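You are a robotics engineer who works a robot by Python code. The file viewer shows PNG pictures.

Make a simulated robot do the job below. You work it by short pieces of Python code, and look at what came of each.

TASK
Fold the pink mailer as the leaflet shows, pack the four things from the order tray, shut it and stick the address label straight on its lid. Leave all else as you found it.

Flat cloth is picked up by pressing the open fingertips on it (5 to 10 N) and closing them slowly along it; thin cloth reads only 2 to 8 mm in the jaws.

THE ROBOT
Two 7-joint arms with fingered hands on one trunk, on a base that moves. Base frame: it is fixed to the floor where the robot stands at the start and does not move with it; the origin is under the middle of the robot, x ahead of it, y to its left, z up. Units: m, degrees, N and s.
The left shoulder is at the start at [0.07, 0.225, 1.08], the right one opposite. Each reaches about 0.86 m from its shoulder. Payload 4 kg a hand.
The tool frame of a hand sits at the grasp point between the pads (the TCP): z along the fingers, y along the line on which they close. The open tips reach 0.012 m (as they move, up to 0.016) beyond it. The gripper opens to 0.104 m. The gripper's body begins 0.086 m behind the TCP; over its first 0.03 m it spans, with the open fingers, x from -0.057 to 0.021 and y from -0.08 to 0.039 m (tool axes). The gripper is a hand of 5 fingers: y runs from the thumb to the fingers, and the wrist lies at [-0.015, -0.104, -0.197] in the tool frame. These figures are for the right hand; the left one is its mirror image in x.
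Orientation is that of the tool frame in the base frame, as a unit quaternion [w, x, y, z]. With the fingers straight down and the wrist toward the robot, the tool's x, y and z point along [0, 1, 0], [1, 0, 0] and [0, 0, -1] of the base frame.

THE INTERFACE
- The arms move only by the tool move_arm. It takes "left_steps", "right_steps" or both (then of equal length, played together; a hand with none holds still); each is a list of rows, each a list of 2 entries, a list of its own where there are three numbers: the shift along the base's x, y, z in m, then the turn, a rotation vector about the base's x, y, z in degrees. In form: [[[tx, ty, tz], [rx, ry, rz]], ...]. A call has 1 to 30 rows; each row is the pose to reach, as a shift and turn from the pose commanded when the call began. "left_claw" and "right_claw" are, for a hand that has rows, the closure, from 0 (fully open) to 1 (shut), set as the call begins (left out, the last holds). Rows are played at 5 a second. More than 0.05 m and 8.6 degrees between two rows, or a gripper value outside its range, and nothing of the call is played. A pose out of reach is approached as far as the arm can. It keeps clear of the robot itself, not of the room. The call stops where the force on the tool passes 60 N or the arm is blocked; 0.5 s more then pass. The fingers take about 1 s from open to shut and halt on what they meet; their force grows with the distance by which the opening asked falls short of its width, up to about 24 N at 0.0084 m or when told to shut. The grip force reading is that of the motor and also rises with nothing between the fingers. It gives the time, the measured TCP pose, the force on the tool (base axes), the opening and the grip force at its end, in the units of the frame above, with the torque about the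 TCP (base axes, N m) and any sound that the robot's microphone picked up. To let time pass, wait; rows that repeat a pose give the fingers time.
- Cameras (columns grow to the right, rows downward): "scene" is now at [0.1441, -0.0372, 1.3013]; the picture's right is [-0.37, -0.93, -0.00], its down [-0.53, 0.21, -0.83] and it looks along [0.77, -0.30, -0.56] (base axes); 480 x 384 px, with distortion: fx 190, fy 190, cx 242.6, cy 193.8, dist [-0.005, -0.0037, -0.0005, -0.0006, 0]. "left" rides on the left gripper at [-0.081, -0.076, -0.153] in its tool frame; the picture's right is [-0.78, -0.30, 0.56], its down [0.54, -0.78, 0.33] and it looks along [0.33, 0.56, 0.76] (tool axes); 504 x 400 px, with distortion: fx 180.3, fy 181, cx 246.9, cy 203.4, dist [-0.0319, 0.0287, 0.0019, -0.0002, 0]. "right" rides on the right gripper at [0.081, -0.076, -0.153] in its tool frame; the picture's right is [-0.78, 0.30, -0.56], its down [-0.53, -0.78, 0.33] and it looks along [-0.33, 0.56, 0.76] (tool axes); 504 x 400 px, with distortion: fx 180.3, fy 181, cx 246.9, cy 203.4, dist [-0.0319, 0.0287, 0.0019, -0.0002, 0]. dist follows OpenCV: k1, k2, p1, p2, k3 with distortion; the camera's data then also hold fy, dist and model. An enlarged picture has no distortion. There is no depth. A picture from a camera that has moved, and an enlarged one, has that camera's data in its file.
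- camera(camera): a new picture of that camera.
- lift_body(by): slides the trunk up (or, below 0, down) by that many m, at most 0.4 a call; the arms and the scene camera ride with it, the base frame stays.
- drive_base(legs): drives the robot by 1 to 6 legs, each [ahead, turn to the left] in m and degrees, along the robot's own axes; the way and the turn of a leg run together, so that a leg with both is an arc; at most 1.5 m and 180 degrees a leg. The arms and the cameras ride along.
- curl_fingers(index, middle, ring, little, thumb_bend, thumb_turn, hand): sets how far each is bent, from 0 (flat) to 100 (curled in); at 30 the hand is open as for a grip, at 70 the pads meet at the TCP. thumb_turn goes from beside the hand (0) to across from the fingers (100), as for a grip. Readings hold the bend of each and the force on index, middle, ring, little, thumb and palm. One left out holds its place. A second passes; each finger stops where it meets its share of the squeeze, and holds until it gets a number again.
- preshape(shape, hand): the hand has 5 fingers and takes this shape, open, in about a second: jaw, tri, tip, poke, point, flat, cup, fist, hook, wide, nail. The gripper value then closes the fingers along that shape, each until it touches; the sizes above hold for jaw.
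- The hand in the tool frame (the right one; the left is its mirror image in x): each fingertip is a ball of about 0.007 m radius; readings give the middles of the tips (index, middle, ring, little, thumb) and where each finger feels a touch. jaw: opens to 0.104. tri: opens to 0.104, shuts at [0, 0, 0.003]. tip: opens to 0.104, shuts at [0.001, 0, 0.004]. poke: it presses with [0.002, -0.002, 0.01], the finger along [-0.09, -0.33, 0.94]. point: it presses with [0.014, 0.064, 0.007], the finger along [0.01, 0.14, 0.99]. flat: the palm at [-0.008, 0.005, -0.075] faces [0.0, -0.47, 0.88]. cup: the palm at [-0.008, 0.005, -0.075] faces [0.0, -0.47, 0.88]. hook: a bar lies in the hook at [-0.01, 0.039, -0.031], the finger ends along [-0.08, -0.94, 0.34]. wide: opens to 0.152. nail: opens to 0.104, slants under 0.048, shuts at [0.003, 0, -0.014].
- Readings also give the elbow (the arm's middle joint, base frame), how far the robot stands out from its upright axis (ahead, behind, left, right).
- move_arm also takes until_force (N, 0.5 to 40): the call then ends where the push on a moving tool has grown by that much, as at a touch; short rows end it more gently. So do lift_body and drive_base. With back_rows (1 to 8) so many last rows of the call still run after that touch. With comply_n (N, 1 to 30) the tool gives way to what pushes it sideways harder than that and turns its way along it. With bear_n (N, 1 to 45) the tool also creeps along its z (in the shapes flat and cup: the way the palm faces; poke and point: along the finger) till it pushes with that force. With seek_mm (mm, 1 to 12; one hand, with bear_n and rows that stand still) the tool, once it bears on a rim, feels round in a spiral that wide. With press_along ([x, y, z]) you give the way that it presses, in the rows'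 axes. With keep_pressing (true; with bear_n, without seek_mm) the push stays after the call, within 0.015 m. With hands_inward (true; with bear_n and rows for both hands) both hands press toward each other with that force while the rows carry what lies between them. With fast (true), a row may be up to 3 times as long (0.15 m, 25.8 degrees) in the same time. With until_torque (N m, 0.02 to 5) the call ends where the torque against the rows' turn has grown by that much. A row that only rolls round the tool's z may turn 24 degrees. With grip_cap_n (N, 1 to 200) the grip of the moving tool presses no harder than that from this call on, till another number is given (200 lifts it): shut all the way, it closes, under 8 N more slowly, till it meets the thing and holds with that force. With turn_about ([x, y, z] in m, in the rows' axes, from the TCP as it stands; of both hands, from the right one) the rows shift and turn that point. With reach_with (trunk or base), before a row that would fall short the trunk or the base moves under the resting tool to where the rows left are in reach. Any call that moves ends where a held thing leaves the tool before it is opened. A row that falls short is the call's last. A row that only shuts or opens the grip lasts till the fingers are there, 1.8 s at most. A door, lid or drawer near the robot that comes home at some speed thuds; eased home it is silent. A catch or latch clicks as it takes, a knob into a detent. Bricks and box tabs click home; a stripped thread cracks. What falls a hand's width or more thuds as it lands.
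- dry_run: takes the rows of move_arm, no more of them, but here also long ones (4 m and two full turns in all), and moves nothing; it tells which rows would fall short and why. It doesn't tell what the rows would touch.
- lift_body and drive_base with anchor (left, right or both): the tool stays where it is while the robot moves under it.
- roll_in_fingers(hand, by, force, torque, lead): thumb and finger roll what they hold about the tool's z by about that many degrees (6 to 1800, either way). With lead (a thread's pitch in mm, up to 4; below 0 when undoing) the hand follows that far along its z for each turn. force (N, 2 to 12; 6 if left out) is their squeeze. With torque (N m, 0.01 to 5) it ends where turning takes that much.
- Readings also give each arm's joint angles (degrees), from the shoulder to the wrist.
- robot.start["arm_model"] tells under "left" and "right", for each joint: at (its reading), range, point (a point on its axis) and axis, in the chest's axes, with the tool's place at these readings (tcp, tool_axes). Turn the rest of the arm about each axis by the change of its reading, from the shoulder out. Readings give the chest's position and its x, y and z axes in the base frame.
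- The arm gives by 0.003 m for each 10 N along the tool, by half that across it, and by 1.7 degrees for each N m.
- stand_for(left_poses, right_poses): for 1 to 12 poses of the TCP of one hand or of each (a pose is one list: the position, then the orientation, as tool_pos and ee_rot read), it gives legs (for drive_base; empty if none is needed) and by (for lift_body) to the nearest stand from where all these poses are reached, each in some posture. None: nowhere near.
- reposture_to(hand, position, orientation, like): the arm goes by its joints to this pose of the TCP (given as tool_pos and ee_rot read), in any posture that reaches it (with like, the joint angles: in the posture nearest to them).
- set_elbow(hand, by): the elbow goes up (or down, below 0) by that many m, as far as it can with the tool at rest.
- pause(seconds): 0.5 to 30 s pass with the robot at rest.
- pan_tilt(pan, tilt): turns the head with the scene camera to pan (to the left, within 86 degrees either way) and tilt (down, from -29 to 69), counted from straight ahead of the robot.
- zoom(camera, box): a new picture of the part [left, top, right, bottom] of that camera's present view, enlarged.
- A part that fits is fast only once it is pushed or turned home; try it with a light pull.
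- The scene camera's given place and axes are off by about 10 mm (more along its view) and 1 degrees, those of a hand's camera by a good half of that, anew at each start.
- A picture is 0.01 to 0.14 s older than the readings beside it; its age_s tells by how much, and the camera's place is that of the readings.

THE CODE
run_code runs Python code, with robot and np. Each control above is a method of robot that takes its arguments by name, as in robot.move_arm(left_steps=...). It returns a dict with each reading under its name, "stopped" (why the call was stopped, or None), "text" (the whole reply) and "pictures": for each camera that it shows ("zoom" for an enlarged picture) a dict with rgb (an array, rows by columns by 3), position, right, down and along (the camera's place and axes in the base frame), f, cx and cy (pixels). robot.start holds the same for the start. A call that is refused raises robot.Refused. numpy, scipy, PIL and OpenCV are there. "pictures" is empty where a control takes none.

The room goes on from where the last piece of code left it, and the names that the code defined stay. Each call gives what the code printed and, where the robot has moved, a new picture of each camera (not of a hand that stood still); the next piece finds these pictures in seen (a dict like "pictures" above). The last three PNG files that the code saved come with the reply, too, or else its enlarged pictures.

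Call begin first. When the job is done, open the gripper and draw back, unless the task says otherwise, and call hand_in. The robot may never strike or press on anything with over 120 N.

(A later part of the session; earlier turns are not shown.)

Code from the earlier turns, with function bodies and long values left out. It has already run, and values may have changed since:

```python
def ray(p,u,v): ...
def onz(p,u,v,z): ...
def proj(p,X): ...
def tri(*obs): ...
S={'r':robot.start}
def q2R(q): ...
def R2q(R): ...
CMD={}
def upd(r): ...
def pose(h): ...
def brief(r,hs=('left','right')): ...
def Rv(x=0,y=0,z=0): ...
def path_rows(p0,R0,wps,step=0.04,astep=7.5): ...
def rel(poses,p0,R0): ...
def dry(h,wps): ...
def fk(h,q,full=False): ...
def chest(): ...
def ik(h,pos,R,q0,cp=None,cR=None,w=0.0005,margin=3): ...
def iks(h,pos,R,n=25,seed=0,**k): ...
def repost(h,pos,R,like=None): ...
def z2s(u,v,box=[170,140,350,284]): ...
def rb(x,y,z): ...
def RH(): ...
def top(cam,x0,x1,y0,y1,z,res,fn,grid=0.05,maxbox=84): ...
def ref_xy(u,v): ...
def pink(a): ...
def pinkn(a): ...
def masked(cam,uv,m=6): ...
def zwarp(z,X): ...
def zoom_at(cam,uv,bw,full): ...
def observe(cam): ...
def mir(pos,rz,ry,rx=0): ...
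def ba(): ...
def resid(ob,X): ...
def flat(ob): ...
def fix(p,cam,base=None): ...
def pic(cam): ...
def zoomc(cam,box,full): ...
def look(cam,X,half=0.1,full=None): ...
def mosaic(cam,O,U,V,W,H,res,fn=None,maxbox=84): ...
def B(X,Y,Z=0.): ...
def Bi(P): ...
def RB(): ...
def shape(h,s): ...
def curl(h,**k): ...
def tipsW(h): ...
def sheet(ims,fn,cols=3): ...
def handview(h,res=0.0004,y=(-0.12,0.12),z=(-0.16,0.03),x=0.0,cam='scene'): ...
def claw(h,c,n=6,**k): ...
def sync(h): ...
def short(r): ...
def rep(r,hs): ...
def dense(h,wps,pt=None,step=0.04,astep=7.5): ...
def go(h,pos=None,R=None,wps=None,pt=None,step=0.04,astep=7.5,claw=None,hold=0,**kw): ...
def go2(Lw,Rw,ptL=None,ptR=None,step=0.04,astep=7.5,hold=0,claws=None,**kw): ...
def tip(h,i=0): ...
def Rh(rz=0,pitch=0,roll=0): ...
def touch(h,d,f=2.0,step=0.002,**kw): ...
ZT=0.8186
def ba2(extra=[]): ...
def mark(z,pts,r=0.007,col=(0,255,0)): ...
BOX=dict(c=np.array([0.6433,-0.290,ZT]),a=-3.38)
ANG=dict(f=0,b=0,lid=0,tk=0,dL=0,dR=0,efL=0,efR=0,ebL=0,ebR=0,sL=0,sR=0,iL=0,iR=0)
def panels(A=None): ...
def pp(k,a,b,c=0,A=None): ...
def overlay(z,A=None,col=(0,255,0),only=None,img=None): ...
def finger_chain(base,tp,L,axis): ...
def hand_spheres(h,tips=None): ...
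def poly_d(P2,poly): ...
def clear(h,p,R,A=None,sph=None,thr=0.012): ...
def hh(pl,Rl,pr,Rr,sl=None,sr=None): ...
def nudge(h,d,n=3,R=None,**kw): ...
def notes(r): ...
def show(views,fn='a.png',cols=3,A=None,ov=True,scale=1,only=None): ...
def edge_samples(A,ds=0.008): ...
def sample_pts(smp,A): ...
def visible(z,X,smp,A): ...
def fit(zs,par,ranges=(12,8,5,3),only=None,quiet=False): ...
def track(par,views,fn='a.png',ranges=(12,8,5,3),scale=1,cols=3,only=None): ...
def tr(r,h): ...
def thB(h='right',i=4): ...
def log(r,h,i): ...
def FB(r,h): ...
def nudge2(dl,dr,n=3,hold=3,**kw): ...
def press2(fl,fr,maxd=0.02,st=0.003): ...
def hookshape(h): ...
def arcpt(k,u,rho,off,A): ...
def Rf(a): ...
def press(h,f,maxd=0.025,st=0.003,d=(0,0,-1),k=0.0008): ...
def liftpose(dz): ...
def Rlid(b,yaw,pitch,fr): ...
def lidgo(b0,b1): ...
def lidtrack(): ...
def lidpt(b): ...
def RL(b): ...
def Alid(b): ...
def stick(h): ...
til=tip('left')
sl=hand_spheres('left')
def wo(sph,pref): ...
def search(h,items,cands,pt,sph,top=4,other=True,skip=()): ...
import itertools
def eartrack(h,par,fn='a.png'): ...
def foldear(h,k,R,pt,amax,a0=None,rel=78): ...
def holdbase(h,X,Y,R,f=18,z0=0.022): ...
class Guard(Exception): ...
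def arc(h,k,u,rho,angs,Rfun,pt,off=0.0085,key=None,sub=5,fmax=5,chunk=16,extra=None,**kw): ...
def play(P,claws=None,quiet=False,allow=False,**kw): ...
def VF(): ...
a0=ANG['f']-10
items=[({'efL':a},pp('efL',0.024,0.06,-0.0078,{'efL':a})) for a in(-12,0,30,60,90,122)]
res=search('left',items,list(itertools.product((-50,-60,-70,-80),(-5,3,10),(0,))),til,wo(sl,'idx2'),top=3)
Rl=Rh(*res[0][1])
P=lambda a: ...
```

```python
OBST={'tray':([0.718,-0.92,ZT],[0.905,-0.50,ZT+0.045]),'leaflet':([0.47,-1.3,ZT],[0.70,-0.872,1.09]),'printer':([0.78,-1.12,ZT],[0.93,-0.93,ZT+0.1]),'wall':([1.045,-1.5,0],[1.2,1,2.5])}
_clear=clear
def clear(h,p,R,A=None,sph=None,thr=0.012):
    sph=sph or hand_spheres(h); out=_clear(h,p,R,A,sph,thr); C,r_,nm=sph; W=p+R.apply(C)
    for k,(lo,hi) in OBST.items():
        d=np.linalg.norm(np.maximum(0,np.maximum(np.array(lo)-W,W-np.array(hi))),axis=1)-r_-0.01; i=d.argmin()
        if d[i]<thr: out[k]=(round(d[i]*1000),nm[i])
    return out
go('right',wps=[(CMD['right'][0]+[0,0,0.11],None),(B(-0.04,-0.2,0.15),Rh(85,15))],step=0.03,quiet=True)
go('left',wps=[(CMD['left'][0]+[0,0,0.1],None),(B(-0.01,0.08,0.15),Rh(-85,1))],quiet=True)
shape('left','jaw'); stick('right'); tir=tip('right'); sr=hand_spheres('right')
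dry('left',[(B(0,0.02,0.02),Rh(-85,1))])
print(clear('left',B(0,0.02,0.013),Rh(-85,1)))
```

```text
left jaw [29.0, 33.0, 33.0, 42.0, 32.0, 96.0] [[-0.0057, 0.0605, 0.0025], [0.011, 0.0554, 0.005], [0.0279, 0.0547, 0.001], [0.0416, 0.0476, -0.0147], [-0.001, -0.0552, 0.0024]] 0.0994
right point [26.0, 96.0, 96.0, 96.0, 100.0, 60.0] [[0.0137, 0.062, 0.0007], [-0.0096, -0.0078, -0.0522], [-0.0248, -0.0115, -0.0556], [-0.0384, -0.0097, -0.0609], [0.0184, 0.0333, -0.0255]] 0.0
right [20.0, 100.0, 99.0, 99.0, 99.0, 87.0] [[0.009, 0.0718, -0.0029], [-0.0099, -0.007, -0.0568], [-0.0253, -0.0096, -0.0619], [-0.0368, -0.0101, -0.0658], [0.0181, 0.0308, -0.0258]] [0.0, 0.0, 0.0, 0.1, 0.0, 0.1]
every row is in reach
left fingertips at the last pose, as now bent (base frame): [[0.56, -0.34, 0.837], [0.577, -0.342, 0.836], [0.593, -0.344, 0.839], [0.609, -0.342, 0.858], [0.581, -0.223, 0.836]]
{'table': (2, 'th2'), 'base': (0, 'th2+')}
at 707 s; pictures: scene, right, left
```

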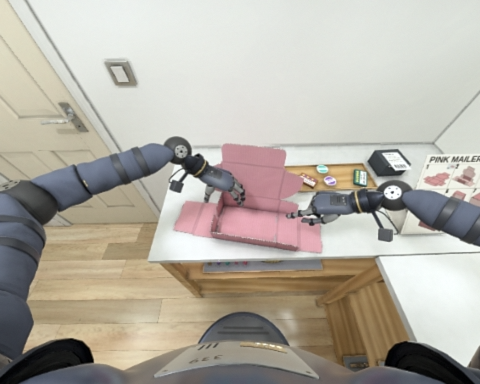

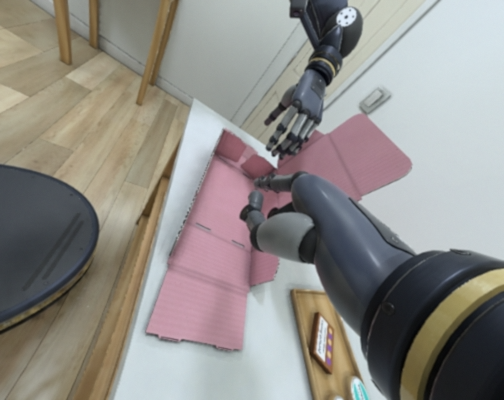

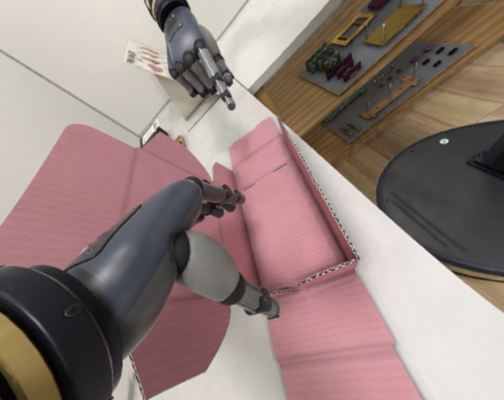

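```python
curl('right',index=0); tir=tip('right'); sr=hand_spheres('right')
holdbase('left',0.0,0.02,Rh(-88,0),f=17)
zs=eartrack('right',['efL','ebL','efR','ebR'])
items=[({'efR':a},pp('efR',0.024,0.058,-0.0078,{'efR':a})) for a in(-12,0,30,60,90,120)]
resF=search('right',items,list(itertools.product((50,60,70,80),(3,10),(0,))),tir,wo(sr,'idx2'),top=2)
items=[({'ebR':a},pp('ebR',0.03,0.058,-0.0078,{'ebR':a})) for a in(-12,0,30,60,90,120)]
resB=search('right',items,list(itertools.product((90,100,110,120),(3,10,16),(0,))),tir,wo(sr,'idx2'),top=3)
```

```text
right [14.0, 100.0, 99.0, 99.0, 99.0, 87.0] [[0.0097, 0.079, -0.0089], [-0.0099, -0.007, -0.0568], [-0.0253, -0.0096, -0.0619], [-0.0368, -0.0101, -0.0658], [0.0181, 0.0308, -0.0258]] [0.0, 0.0, 0.0, 0.1, 0.1, 0.1]
t718 | l tcpB [0.0005 0.0201 0.0134] idxB [-0.0038 -0.0393  0.0126] F [-2.   5.7 18.1] ff [0.0, 14.1, 0.0, 0.1, 4.2, 0.1] w 0.0962 
   >> left_touch: [-, [0.0097, 0.0616, 0.0111], -, -, [-0.0024, -0.0634, 0.0077]]
fit n=413 med=0.52px {'x': 570.0, 'y': -302.4, 'a': -12.6, 'f': 81.5, 'b': 85.9, 'lid': -2.3, 'efL': -241.6, 'ebL': 88.0, 'efR': -0.5, 'ebR': 1.2}
(0, (50, 10, 0), (0, 'efR', 'idx1-'))
(-1, (50, 3, 0), (0, 'efR', 'idx1-'))
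(-3, (100, 16, 0), (0, 'ebR', 'idx1-'))
(-4, (110, 16, 0), (5, 'dR', 'rng0+'))
(-6, (90, 10, 0), (0, 'ebR', 'idx1-'))
at 720 s; pictures: scene, right, left, a.png
```

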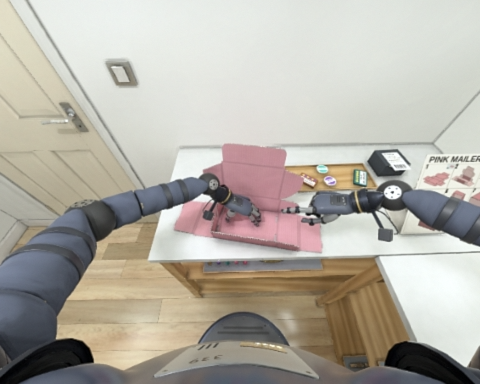

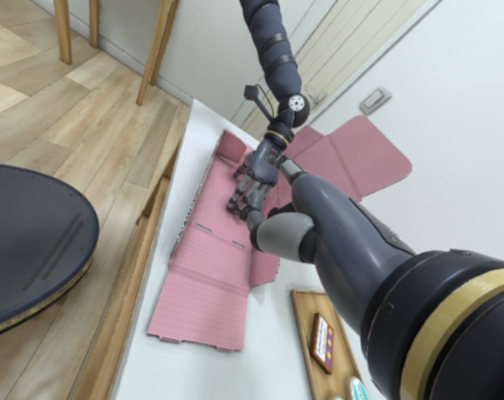

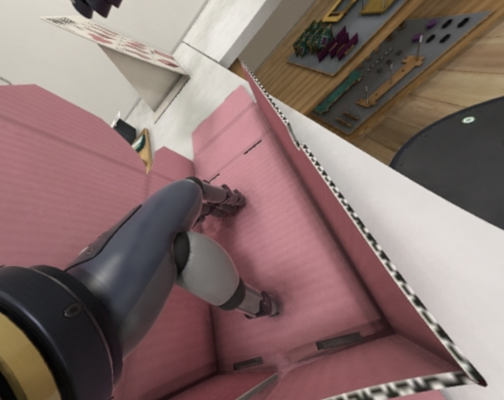

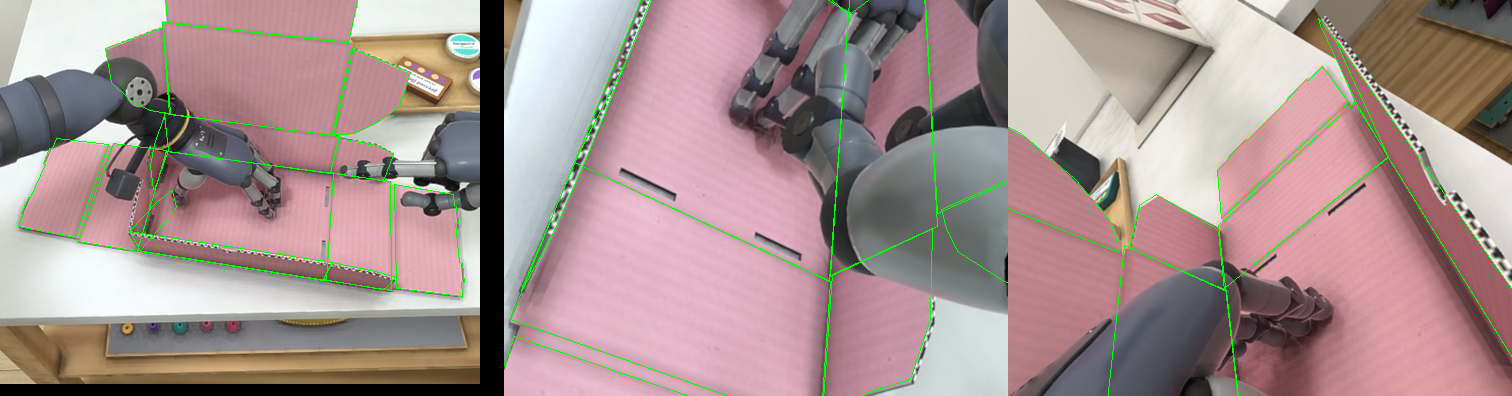

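```python
ANG.update(efL=85.5,ebL=86,lid=-1,b=85)
for i in range(3):
    r=curl('right',index=0)
    if r['right_bend'][0]<6: break
tir=tip('right'); sr=hand_spheres('right')
items=[({'efR':a},pp('efR',0.024,0.058,-0.0078,{'efR':a})) for a in(-12,0,30,60,90,120)]
resF=search('right',items,list(itertools.product((50,60,70),(3,10),(0,))),tir,wo(sr,'idx2'),top=2)
items=[({'ebR':a},pp('ebR',0.032,0.058,-0.0078,{'ebR':a})) for a in(-12,0,30,60,90,120)]
resB=search('right',items,list(itertools.product((95,105,115),(10,14,18),(0,))),tir,wo(sr,'idx2'),top=3)
for res,k,u in((resB,'ebR',0.032),(resF,'efR',0.024)):
    R=Rh(*res[0][1]); dry('right',[(pp(k,u,0.058,-0.0078,{k:a})-R.apply(tir),R) for a in(-14,60,120)])
```

```text
right [0.0, 100.0, 99.0, 99.0, 99.0, 87.0] [[0.0108, 0.0962, -0.0244], [-0.0099, -0.007, -0.0568], [-0.0253, -0.0096, -0.0619], [-0.0368, -0.0101, -0.0658], [0.0181, 0.0308, -0.0258]] [0.1, 0.0, 0.1, 0.0, 0.0, 0.1]
(2, (50, 10, 0), (0, 'table', 'th1'))
(1, (50, 3, 0), (0, 'efR', 'idx1-'))
(0, (115, 10, 0), (0, 'ebR', 'idx1-'))
(-1, (105, 10, 0), (0, 'ebR', 'idx1-'))
(-1, (105, 14, 0), (0, 'ebR', 'idx1-'))
right hand would fall short: row 1, 2 (row 1: the arm is stretched; short by 0.048 m and 6.0 degrees; another posture of the arm reaches the last pose; with reach_with the robot looks for a place from which the rows are in reach)
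right fingertips at the last pose, as now bent (base frame): [[0.577, -0.401, 0.855], [0.621, -0.501, 0.87], [0.636, -0.501, 0.874], [0.648, -0.499, 0.878], [0.584, -0.465, 0.846]]
every row is in reach
right fingertips at the last pose, as now bent (base frame): [[0.524, -0.389, 0.85], [0.451, -0.471, 0.865], [0.457, -0.485, 0.869], [0.465, -0.494, 0.873], [0.468, -0.422, 0.841]]
at 725 s; pictures: scene
```

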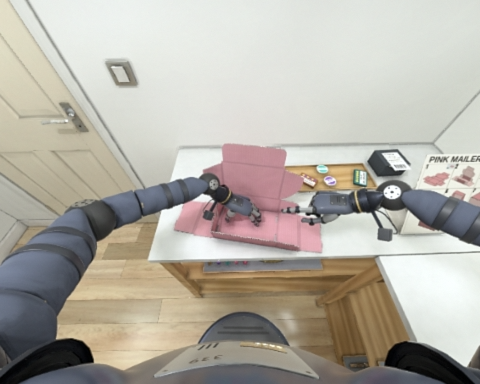

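```python
Rr=Rh(54,7); P=lambda a: pp('efR',0.025,0.058,-0.0078,{'efR':a})
go('right',wps=[(B(-0.125,-0.175,0.14),Rr),(B(-0.125,-0.175,0.05),None),(P(-15),None)],pt=tir,step=0.025,hold=2,quiet=True)
ANG['efR']=-15
r=arc('right','efR',0.025,0.058,[45],lambda a:Rr,tir,off=0.0078,fmax=2.5,chunk=15)
zs=eartrack('right',['efR'],fn=None); lead=ANG['efR']-45; ANG['efR']=45
if abs(lead)<14:
    r=arc('right','efR',0.025,0.058,[115],lambda a:Rr,tir,off=0.0078,fmax=2.5,chunk=14)
    zs=eartrack('right',['efR'],fn=None); ANG['efR']=115
    r=arc('right','efR',0.025,0.058,[72],lambda a:Rr,tir,off=0.0078,fmax=2.5,chunk=22)
    go('right',B(-0.04,-0.19,0.06),pt=tir,quiet=True)
    ANG['efR']=85
zs=eartrack('right',['efR'])
```

```text
efR 0:- 15:i0.8 30:i1.2 45:i0.4 | other [-1.7  5.4 18.5]
fit n=402 med=0.96px {'x': 568.7, 'y': -302.4, 'a': -12.5, 'f': 89.5, 'b': 84.2, 'lid': -0.5, 'efR': 46.1}
efR 59:i0.9 73:i1.0 87:i0.4 101:i0.6 115:i0.8 | other [-1.7  4.3 18.5]
fit n=420 med=0.57px {'x': 569.9, 'y': -303.0, 'a': -12.4, 'f': 81.9, 'b': 85.9, 'lid': -2.5, 'efR': 116.6}
efR 94:i0.3 72:- | other [-1.5  4.  19.1]
fit n=445 med=0.62px {'x': 570.4, 'y': -303.2, 'a': -12.5, 'f': 81.8, 'b': 85.7, 'lid': -1.9, 'efR': 85.6}
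at 760 s; pictures: scene, right, a.png
```

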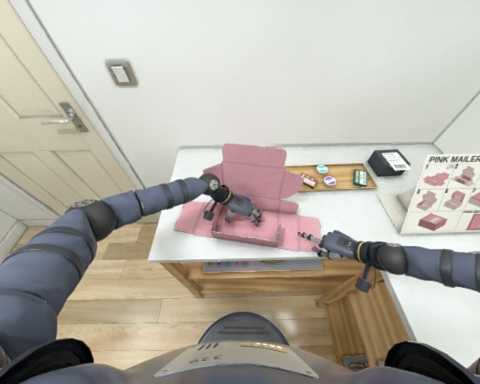

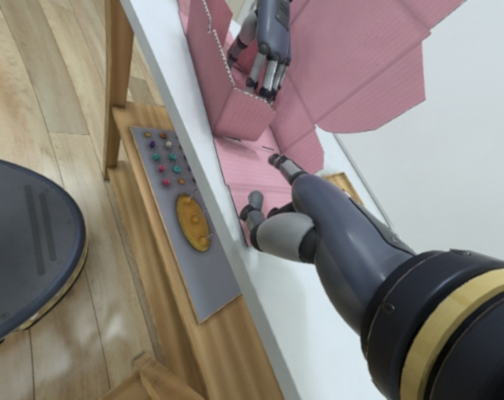

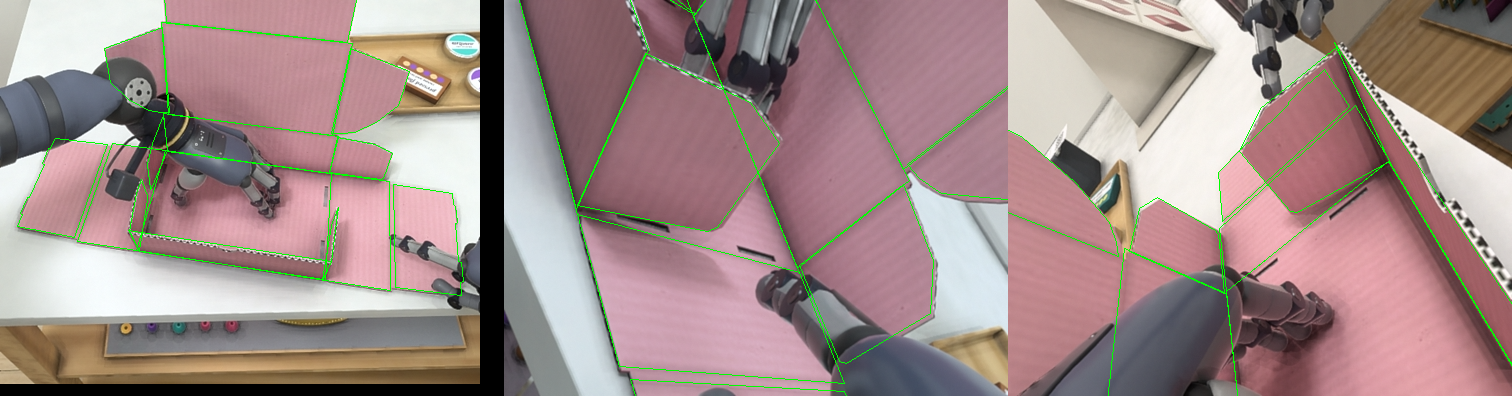

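```python
def trunk(by,hold=None,f=17):
    if hold: go(hold,CMD[hold][0]+[0,0,0.016],quiet=True)
    r=upd(robot.lift_body(by=by,anchor='both')); notes(r); print('chest',r['chest position'],r['left_joint angles'],r['right_joint angles'])
    for h in CMD: sync(h)
    if hold: press(hold,f)
go('right',B(0.0,-0.225,0.1),Rh(85,10),pt=tir,quiet=True)
trunk(-0.09,'left')
Rr=Rh(103,12); P=lambda a: pp('ebR',0.032,0.058,-0.0078,{'ebR':a})
dry('right',[(B(0.1,-0.215,0.04)-Rr.apply(tir),Rr)]+[(P(a)-Rr.apply(tir),Rr) for a in(-14,60,120)])
print(clear('right',B(0.1,-0.215,0.04)-Rr.apply(tir),Rr,None,sr,0.03))
```

```text
chest [0.0723, -0.2561, 1.198] [68.9, 26.7, -87.4, 83.8, 99.9, -54.1, -49.9] [112.9, 70.4, -146.4, 95.1, -22.9, 43.7, 80.9]
t772 | l tcpB [0.0004 0.0217 0.0132] idxB [-0.0037 -0.0378  0.0126] F [-2.2  4.8 18.5] ff [0.0, 14.2, 0.1, 0.0, 5.2, 0.1] w 0.0966 
   >> left_touch: [-, [0.0076, 0.0619, 0.0112], -, -, [-0.0017, -0.0629, 0.0073]]
every row is in reach
right fingertips at the last pose, as now bent (base frame): [[0.575, -0.399, 0.855], [0.598, -0.507, 0.866], [0.613, -0.51, 0.87], [0.625, -0.51, 0.874], [0.57, -0.463, 0.843]]
{'table': (17, 'th1'), 'ebR': (27, 'idx2-'), 'tray': (27, 'lit0')}
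at 773 s; pictures: scene, right, left
```

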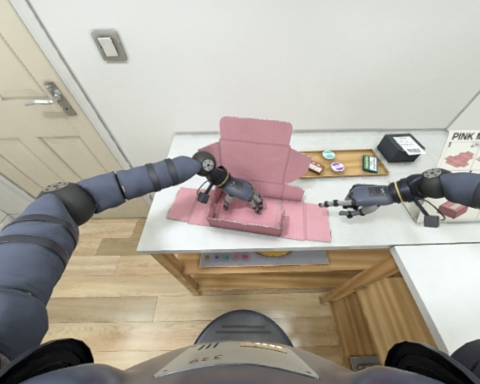

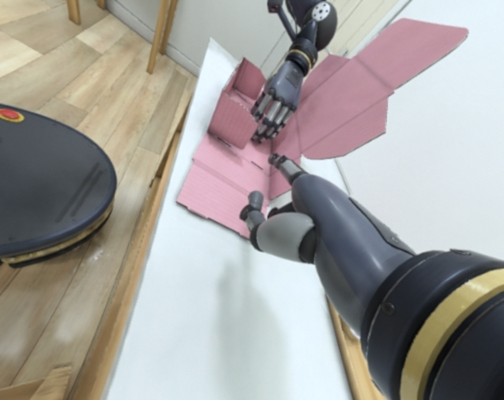

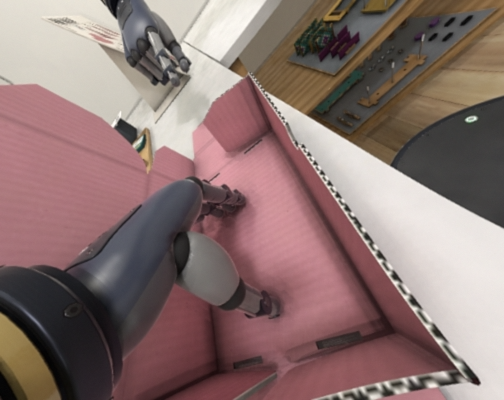

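```python
print(S['r']['right_elbow'])
r=go('right',wps=[(B(0.1,-0.215,0.08),Rr),(B(0.1,-0.215,0.04),None),(P(-15),None)],pt=tir,step=0.025,hold=2,quiet=True); print(r['right_elbow'],r['right_joint angles'])
ANG['ebR']=-15
r=arc('right','ebR',0.032,0.058,[45],lambda a:Rr,tir,off=0.0078,fmax=2.5,chunk=15)
zs=eartrack('right',['ebR'],fn=None); lead=ANG['ebR']-45; ANG['ebR']=45
if abs(lead)<14:
    r=arc('right','ebR',0.032,0.058,[117],lambda a:Rr,tir,off=0.0078,fmax=2.5,chunk=15)
    zs=eartrack('right',['ebR'],fn=None); ANG['ebR']=117
    r=arc('right','ebR',0.032,0.058,[72],lambda a:Rr,tir,off=0.0078,fmax=2.5,chunk=23)
    go('right',B(0.02,-0.19,0.06),Rh(90,12),pt=tir,quiet=True)
    ANG['ebR']=85
zs=eartrack('right',['ebR','efR'])
```

```text
[0.2268, -0.7977, 1.2292]
[0.3913, -0.6669, 1.1199] [74.9, 33.4, -114.6, 32.2, -18.1, 77.6, 63.9]
ebR 0:- 15:i0.7 30:i1.2 45:i0.9 | other [-2.2  4.3 19.6]
fit n=465 med=0.58px {'x': 570.5, 'y': -303.5, 'a': -12.5, 'f': 81.7, 'b': 93.1, 'lid': -0.1, 'ebR': 44.2}
ebR 59:i0.8 74:i0.5 88:i0.6 103:i0.6 117:i0.8 | other [-1.7  4.2 19. ]
fit n=415 med=0.91px {'x': 571.0, 'y': -303.7, 'a': -12.2, 'f': 81.3, 'b': 83.0, 'lid': -2.9, 'ebR': 113.9}
ebR 94:i0.3 72:- | other [-1.4  4.  18.7]
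fit n=454 med=0.62px {'x': 570.2, 'y': -303.4, 'a': -12.5, 'f': 82.0, 'b': 80.9, 'lid': -0.7, 'ebR': 89.1, 'efR': 88.3}
at 808 s; pictures: scene, right, a.png
```

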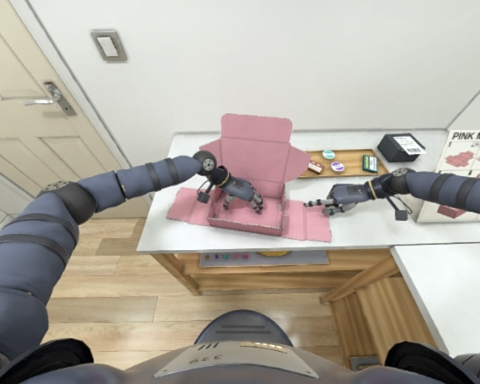

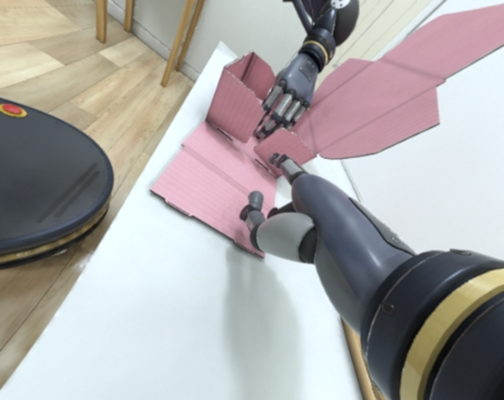

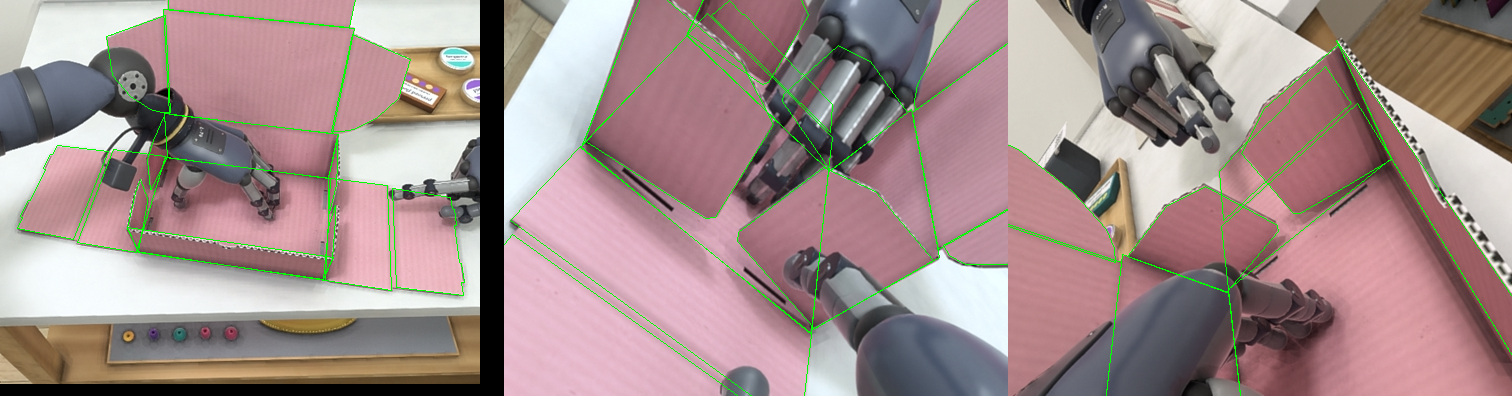

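```python
r=nudge('left',[0,0,0.0115],quiet=True); print(FB(r,'left'),r['left_finger forces'])
Rr=Rh(60,-12)
go('right',wps=[(B(0.04,-0.25,0.08),Rr),(B(0.088,-0.25,0.05),None),(B(0.088,-0.25,0.016),None)],pt=tir,step=0.02,hold=2,quiet=True)
print(clear('right',*pose('right'),None,sr,0.02))
press('right',2.5)
r=nudge('right',[-0.04,0.004,0],step=0.005)
BOX['a']-=7
zs=track(['x','y','a'],[('scene',B(0.0,0,0.05),0.33)],ranges=(20,12,8,5,3),scale=1.4)
print(B(-0.0712,-0.28),B(-0.05,-0.266))
```

```text
[ 0.1758 -0.6985  1.48  ] [0.0, 2.0, 0.0, 0.1, 0.0, 0.1]
{'table': (10, 'idx2'), 'iR': (13, 'idx2+')}
t823 | r tcpB [ 0.0466 -0.3413  0.0012] idxB [ 0.0871 -0.2461  0.0087] F [0.  0.7 2.5] ff [0.5, 0.0, 0.0, 0.0, 0.0, 0.0] w 0.0542 
   >> left_touch: [-, [0.0099, 0.062, 0.0127], -, -, -]
   >> right_touch: [[0.0114, 0.101, -0.0219], -, -, -, -]
t825 | r tcpB [ 0.0081 -0.3351  0.0019] idxB [ 0.0474 -0.2442  0.0063] F [1.1 0.9 2.6] ff [3.7, 0.0, 0.1, 0.0, 0.0, 0.0] w 0.0507 
   >> left_touch: [-, [0.0091, 0.0618, 0.0115], -, -, -]
   >> right_touch: [[0.0119, 0.0958, -0.0201], -, -, -, -]
fit n=263 med=0.57px {'x': 567.6, 'y': -298.9, 'a': -18.6}
[ 0.4107 -0.5415  0.8186] [ 0.4353 -0.535   0.8186]
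at 825 s; pictures: scene, right, left, a.png
```

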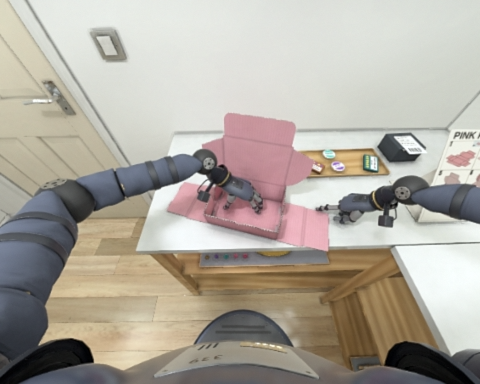

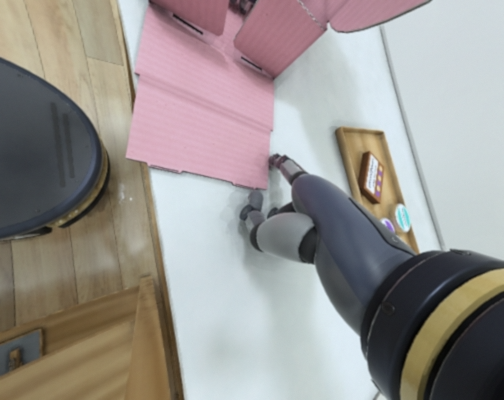

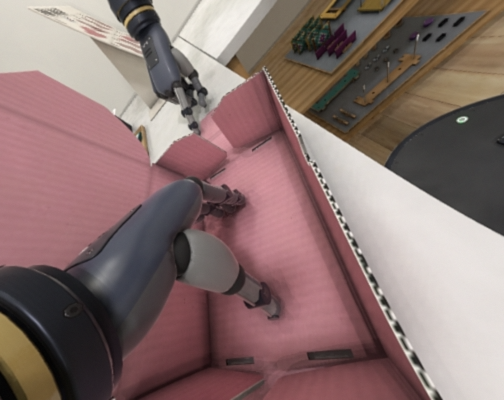

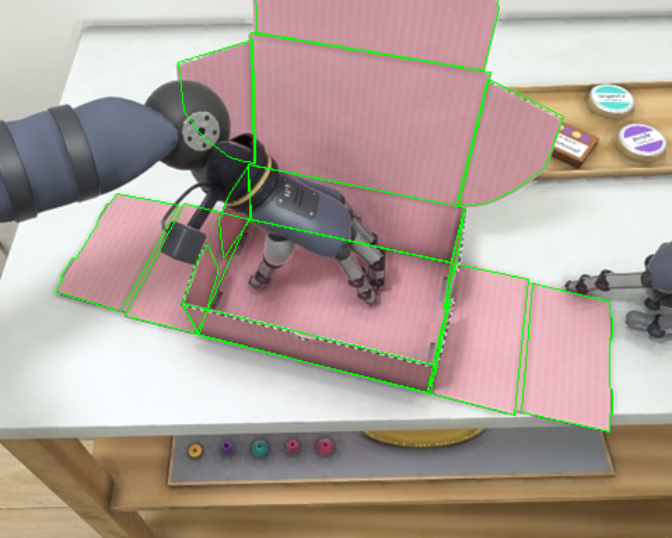

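```python
r=nudge('right',[-0.024,0.002,0],step=0.005)
BOX['a']-=5
r=nudge('right',[0.005,0,0.0],quiet=True); r=nudge('right',[0,0,0.09],step=0.03,quiet=True)
go('left',wps=[(CMD['left'][0]+[0,0,0.03],None)],quiet=True)
zs=track(['x','y','a'],[('scene',B(0.0,0,0.05),0.33)],ranges=(20,12,8,5,3),fn=None)
print(B(-0.0712,-0.28),B(-0.05,-0.266))
def hookshape(h):
    shape(h,'nail'); upd(robot.move_arm(**{h+'_steps':[[[0,0,0],[0,0,0]]]*7,h+'_claw':0.6}))
    for i in range(4):
        r=upd(robot.curl_fingers(hand=h,index=100))
        if r[h+'_bend'][0]>93: break
    print(h,r[h+'_bend'],r[h+'_fingertips'][4])
hookshape('right'); thr=tip('right',4); sr=hand_spheres('right')
im=top('scene',0.36,0.72,-0.66,0.04,ZT+.001,0.0008,'a.png')
```

```text
t827 | r tcpB [ 0.0222 -0.3345  0.0007] idxB [ 0.0523 -0.2325  0.0116] F [0.8 0.3 2.3] ff [1.5, 0.0, 0.0, 0.0, 0.2, 0.0] w 0.0555 
   >> left_touch: [-, [0.0095, 0.0619, 0.012], -, -, -]
   >> right_touch: [[0.0137, 0.1025, -0.0256], -, -, -, -]
fit n=270 med=0.52px {'x': 565.7, 'y': -300.9, 'a': -21.3}
[ 0.3978 -0.536   0.8186] [ 0.4226 -0.5307  0.8186]
right nail [31.0, 94.0, 96.0, 98.0, 32.0, 96.0] [[0.0, 0.0592, 0.0016], [-0.0081, -0.0051, -0.0485], [-0.0249, -0.008, -0.0567], [-0.0351, -0.01, -0.0639], [0.0012, -0.054, 0.0032]] 0.0913
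right [97.0, 93.0, 95.0, 96.0, 42.0, 100.0] [0.002, -0.0292, -0.0152]
at 837 s; pictures: scene, right, left, a.png
```

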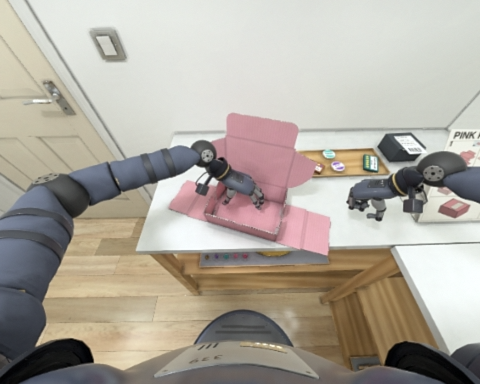

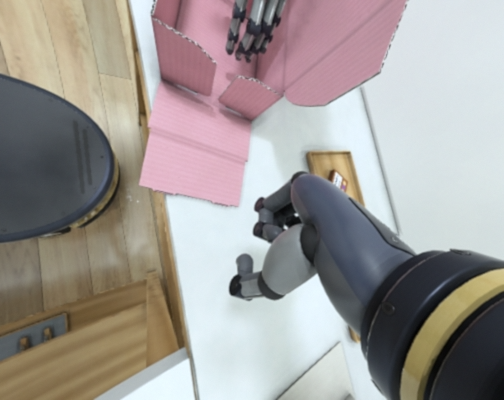

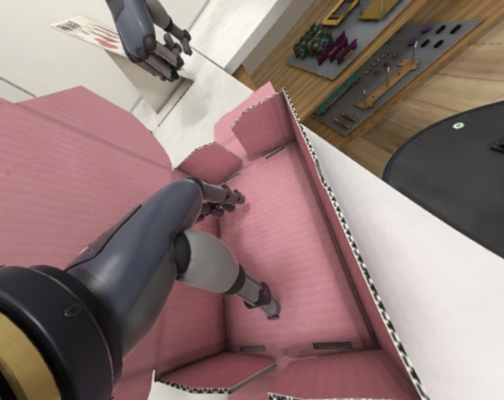

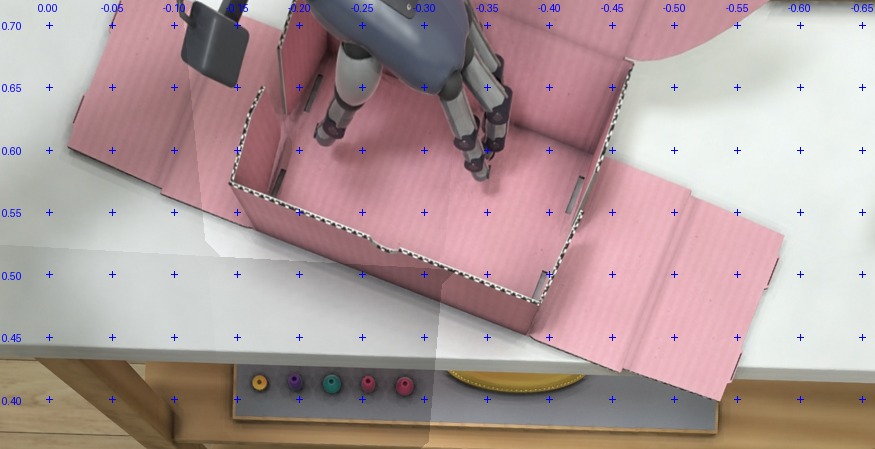

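```python
claw('left',0.45); sl=hand_spheres('left')
Rl=Rh(-80,0); print(clear('left',B(-0.005,0.045,0.013),Rl,None,sl,0.03)); dry('left',[(B(-0.005,0.045,0.013),Rl)])
go('left',wps=[(B(-0.005,0.045,0.045),Rl),(B(-0.005,0.045,0.022),None)],step=0.02,hold=2,quiet=True); press('left',16)
zs=track(['x','y','a','f','b','lid'],[('scene',B(0.0,0,0.05),0.33),('right',B(0,-0.12,0.03),0.2)],ranges=(12,8,5,3),fn=None)
def Aside(sd,t):
    s=np.interp(t,[0,5,30,88,200],[0,4,30,88,88]); i=np.interp(t,[0,5,30,88,200],[0,3,22,26,138])
    return {'s'+sd:s,'i'+sd:i}
def sidept(sd,t):
    sg=1 if sd=='L' else -1
    return pp('i'+sd,np.interp(t,[5,20],[-0.0606,-0.025]),np.interp(t,[0,88,140],[0.0635,0.0635,0.055]),-0.0085,Aside(sd,t))
def Rs(t): return Rh(np.interp(t,[5,20],[70,82]),np.interp(t,[0,60],[28,22]))
for t in (0,5,20,45,70,88,120,150):
    R=Rs(t);p=sidept('R',t)-R.apply(thr); print(t,Aside('R',t),clear('right',p,R,Aside('R',t),sr,0.008),hh(*pose('left'),p,R,sl,sr))
dry('right',[(sidept('R',0)+[-0.04,-0.03,0.06]-Rs(0).apply(thr),Rs(0))]+[(sidept('R',t)-Rs(t).apply(thr),Rs(t)) for t in (0,20,45,88,150)])
```

```text
left claw 0.45 w 0.0567 [48.0, 48.0, 48.0, 48.0, 49.0, 100.0] [-0.0059, 0.0363, 0.0034] [0.0004, -0.0353, 0.0025] [0.0, 0.0, 0.0, 0.0, 0.0, 0.1] [-0.7, 0.4, 0.2]
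{'table': (1, 'mid2'), 'base': (0, 'mid2+'), 'efL': (14, 'th0+'), 'b': (29, 'lit2+'), 'ebL': (27, 'th0+')}
every row is in reach
left fingertips at the last pose, as now bent (base frame): [[0.565, -0.291, 0.827], [0.581, -0.294, 0.827], [0.597, -0.297, 0.831], [0.612, -0.302, 0.843], [0.585, -0.221, 0.828]]
t847 | l tcpB [-0.0041  0.0421  0.0146] idxB [-0.0038  0.0067  0.011 ] F [-1.4  1.2 18.1] ff [5.6, 4.5, 0.0, 0.1, 6.5, 0.1] w 0.0562 
   >> left_touch: [[-0.0107, 0.0361, 0.011], [0.0076, 0.0334, 0.0113], -, -, [-0.0038, -0.0412, 0.0109]]
fit n=434 med=0.53px {'x': 565.9, 'y': -301.6, 'a': -21.2, 'f': 82.3, 'b': 81.3, 'lid': 0.7}
0 {'sR': np.float64(0.0), 'iR': np.float64(0.0)} {'table': (-16, 'th1'), 'iR': (-1, 'th2-')} (202, 'mid0', 'mid0')
5 {'sR': np.float64(4.0), 'iR': np.float64(3.0)} {'table': (-2, 'th1'), 'iR': (0, 'th2-')} (202, 'mid0', 'mid0')
20 {'sR': np.float64(19.6), 'iR': np.float64(14.4)} {'iR': (0, 'th2-')} (186, 'mid0', 'mid0')
45 {'sR': np.float64(45.0), 'iR': np.float64(23.03448275862069)} {'iR': (0, 'th2-')} (163, 'mid0', 'mid0')
70 {'sR': np.float64(70.0), 'iR': np.float64(24.758620689655174)} {'iR': (0, 'th2-')} (120, 'palm', 'mid0')
88 {'sR': np.float64(88.0), 'iR': np.float64(26.0)} {'iR': (0, 'th2-')} (85, 'palm', 'mid0')
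120 {'sR': np.float64(88.0), 'iR': np.float64(58.0)} {'iR': (0, 'th2-')} (51, 'palm', 'mid0')
150 {'sR': np.float64(88.0), 'iR': np.float64(88.0)} {'iR': (0, 'th2-')} (22, 'palm', 'mid0')
every row is in reach
right fingertips at the last pose, as now bent (base frame): [[0.521, -0.345, 0.962], [0.537, -0.348, 0.953], [0.548, -0.36, 0.959], [0.556, -0.369, 0.965], [0.522, -0.352, 0.914]]
at 847 s; pictures: scene, right, left, 1135_zoom.png, 1137_zoom.png
```

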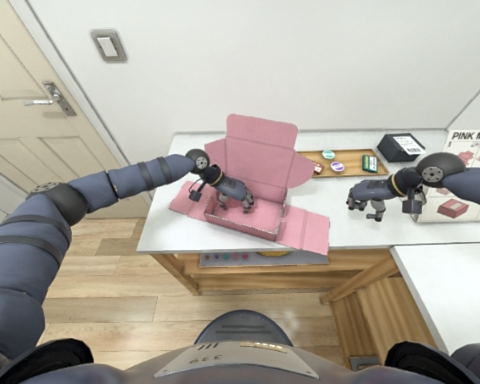

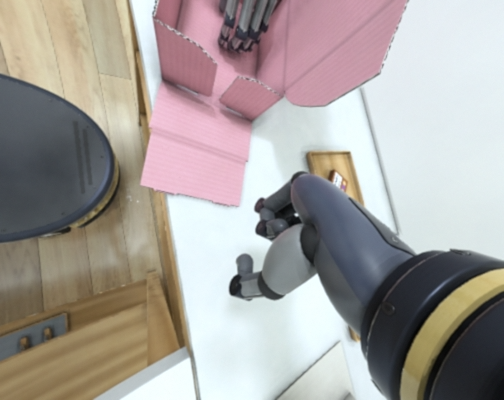

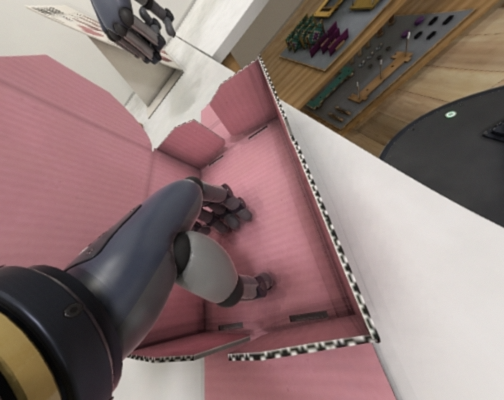

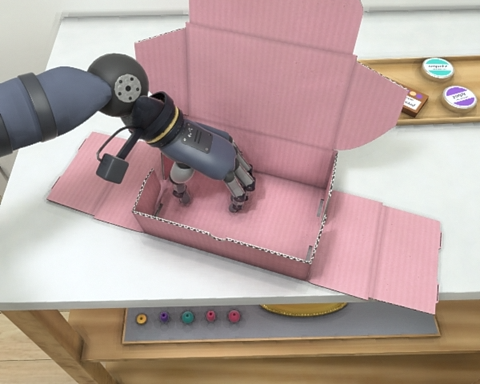

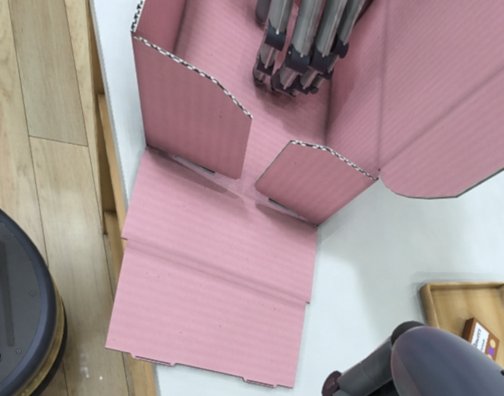

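```python
def sidept(sd,t):
    return pp('i'+sd,np.interp(t,[8,22],[-0.0606,-0.025]),np.interp(t,[0,88,140],[0.0635,0.0635,0.055]),-0.0085,Aside(sd,t))
def Rs(t): return Rh(np.interp(t,[8,22],[70,82]),np.interp(t,[0,60],[28,22]))
s0=sidept('R',0)+[0,0,-0.003]; print(s0); back=np.array([-0.03,-0.035,0])
go('right',wps=[(s0+back+[0,0,0.07],Rs(0)),(s0+back,None)],pt=thr,step=0.025,hold=2,quiet=True)
r=go('right',s0,pt=thr,step=0.008,hold=3); print(tipsW('right')[4])
def sidego(h,sd,t0,t1,pt,Rf,ptf,fmax=4,chunk=12):
    out=[]; oh='left' if h=='right' else 'right'
    ts=np.linspace(t0,t1,max(1,int(np.ceil(abs(t1-t0)/chunk)))+1)
    for a,b in zip(ts[:-1],ts[1:]):
        r=go(h,wps=[(ptf(sd,t),Rf(t)) for t in np.linspace(a,b,max(2,int(abs(b-a)/2.5))+1)[1:]],pt=pt,hold=3,quiet=True)
        ANG.update(Aside(sd,b)); ff=r[h+'_finger forces']
        out.append('%.0f:%s'%(b,'/'.join('%s%.1f'%('imrltp'[i],f) for i,f in enumerate(ff) if f>0.25) or '-'))
        if max(ff)>fmax or np.linalg.norm(FB(r,h))>fmax+1: print(' '.join(out),FB(r,h)); raise Guard('force')
    print(' '.join(out),'| other',FB(r,oh).round(1)); return r
sidego('right','R',0,45,thr,Rs,sidept)
def sidetrack(sd,fn='a.png',extra=[]):
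    h='right' if sd=='R' else 'left'; sg=1 if sd=='L' else -1
    zs=track(['x','y','a','f','b','s'+sd,'i'+sd]+extra,[('scene',B(0.0,sg*0.08,0.05),0.24),(h,pp('s'+sd,0,0.07),0.14),('left' if h=='right' else 'right',B(0,sg*0.13,0.06),0.14)],ranges=(20,12,8,5,3),fn=fn)
    o,u,v,n,_=panels()['i'+sd]; t=Bi(tipsW(h))-o; print('tips in inner panel: idx',np.array([t[0]@u,t[0]@v,t[0]@n]),'thumb',np.array([t[4]@u,t[4]@v,t[4]@n]))
sidetrack('R')
```

```text
[ 0.4132 -0.5273  0.8079]
t851 | r tcpB [-0.0467 -0.2346 -0.0093] idxB [-0.063  -0.2627  0.0389] F [ 0.3  0.5 -0.1] ff [0.1, 0.0, 0.1, 0.1, 0.0, 0.0] w 0.0340 
   >> left_touch: [[-0.01, 0.0376, 0.012], [0.0066, 0.034, 0.0121], -, -, [-0.0041, -0.0414, 0.0116]]
[ 0.4143 -0.527   0.8091]
11:t0.5 22:t1.0 34:t1.0 45:t0.9 | other [-0.4  0.8 16.1]
fit n=441 med=0.93px {'x': 567.5, 'y': -301.2, 'a': -21.1, 'f': 83.1, 'b': 82.4, 'sR': 49.2, 'iR': 14.2}
tips in inner panel: idx [-0.0308  0.1041  0.017 ] thumb [-0.0278  0.0634 -0.0088]
at 857 s; pictures: scene, right, a.png
```

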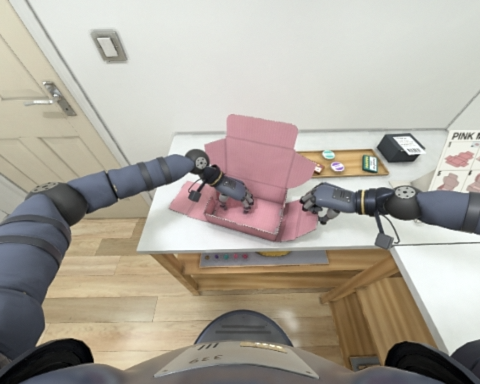

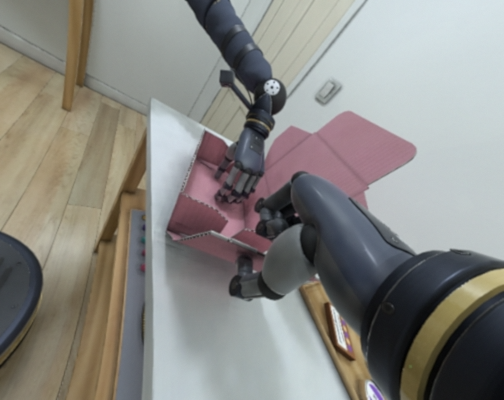

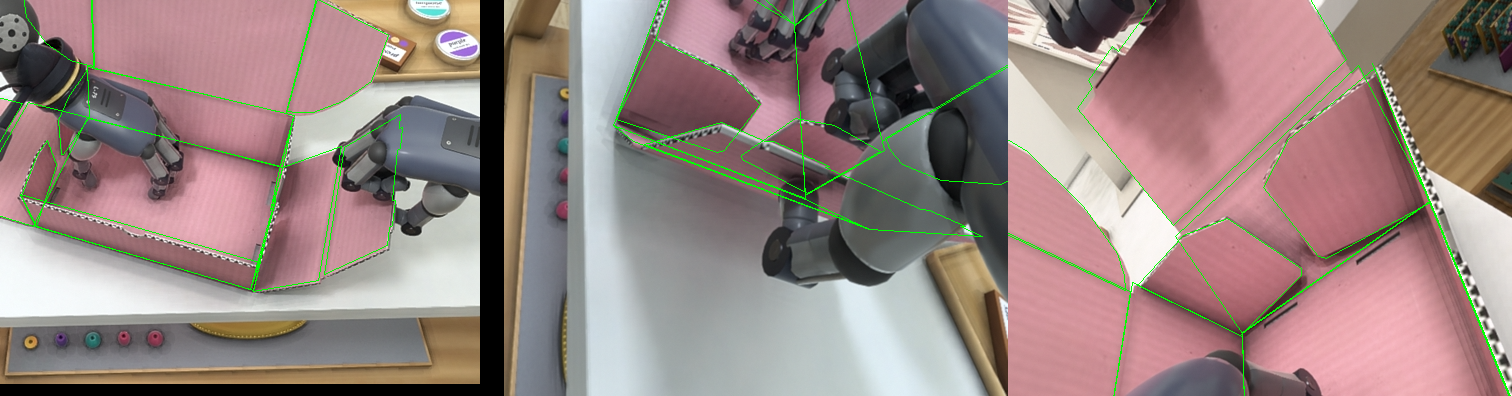

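```python
def Aside(sd,t):
    return {'s'+sd:float(np.interp(t,[0,5,30,89,200],[0,4,30,89,89])),'i'+sd:float(np.interp(t,[0,5,30,89,200],[0,2,13,15,126]))}
def sidept(sd,t):
    return pp('i'+sd,np.interp(t,[8,22,50,90],[-0.0606,-0.025,-0.025,-0.012]),np.interp(t,[0,88,140],[0.0635,0.0635,0.057]),-0.0085,Aside(sd,t))
sidego('right','R',49,95,thr,Rs,sidept,fmax=3)
sidetrack('R')
```

```text
60:t0.8 72:t0.9 84:t0.7 95:t0.9 | other [-0.2  0.7 16.1]
fit n=395 med=1.02px {'x': 567.1, 'y': -302.2, 'a': -20.9, 'f': 82.9, 'b': 83.2, 'sR': 91.2, 'iR': 21.9}
tips in inner panel: idx [-0.0155  0.1088 -0.0268] thumb [-0.0127  0.0625 -0.0133]
at 863 s; pictures: scene, right, a.png
```

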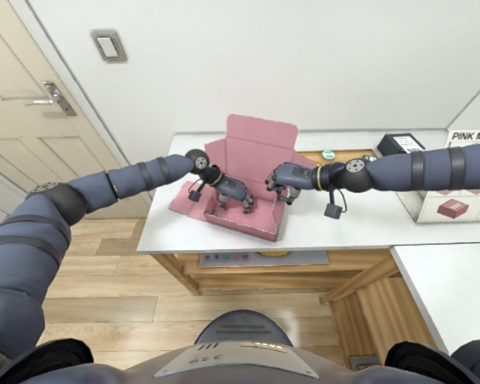

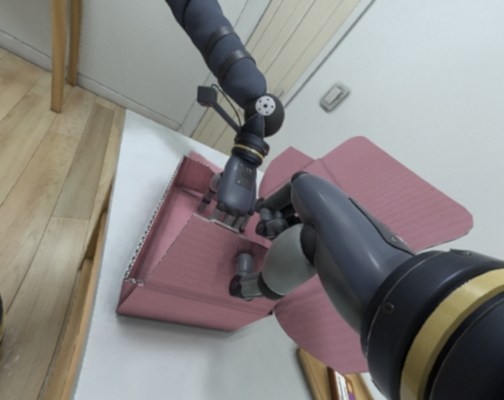

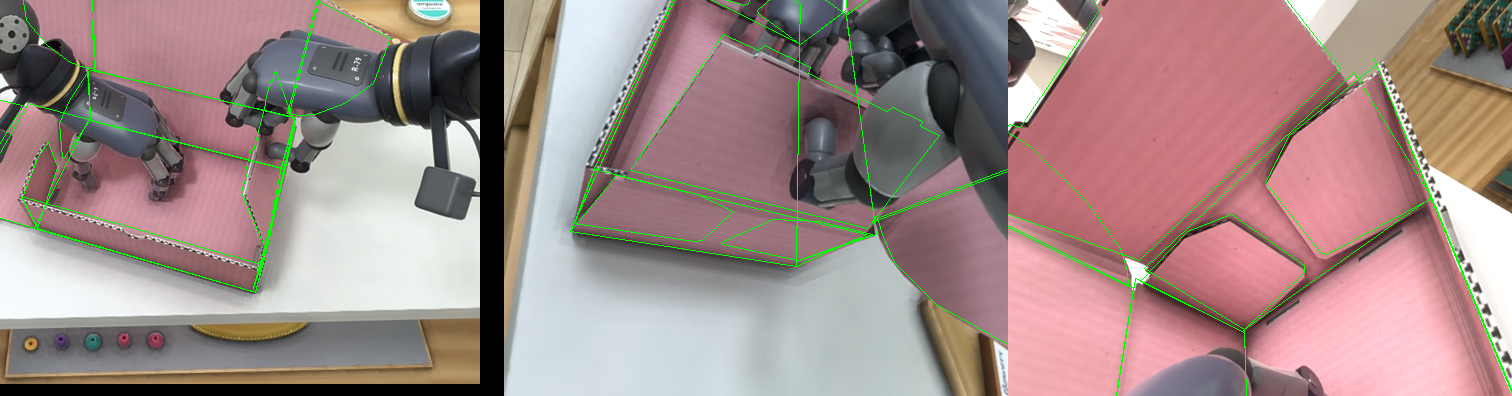

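```python
sidego('right','R',95,152,thr,Rs,sidept,fmax=4)
sidetrack('R')
```

```text
106:t1.9 118:t2.1 129:t1.6 141:t2.0 152:t1.7 | other [ 0.2  0.2 15.6]
fit n=520 med=0.97px {'x': 567.1, 'y': -301.0, 'a': -21.1, 'f': 83.4, 'b': 81.7, 'sR': 91.2, 'iR': 79.1}
tips in inner panel: idx [-0.0147  0.0676 -0.0606] thumb [-0.0104  0.053  -0.0138]
at 871 s; pictures: scene, right, a.png
```

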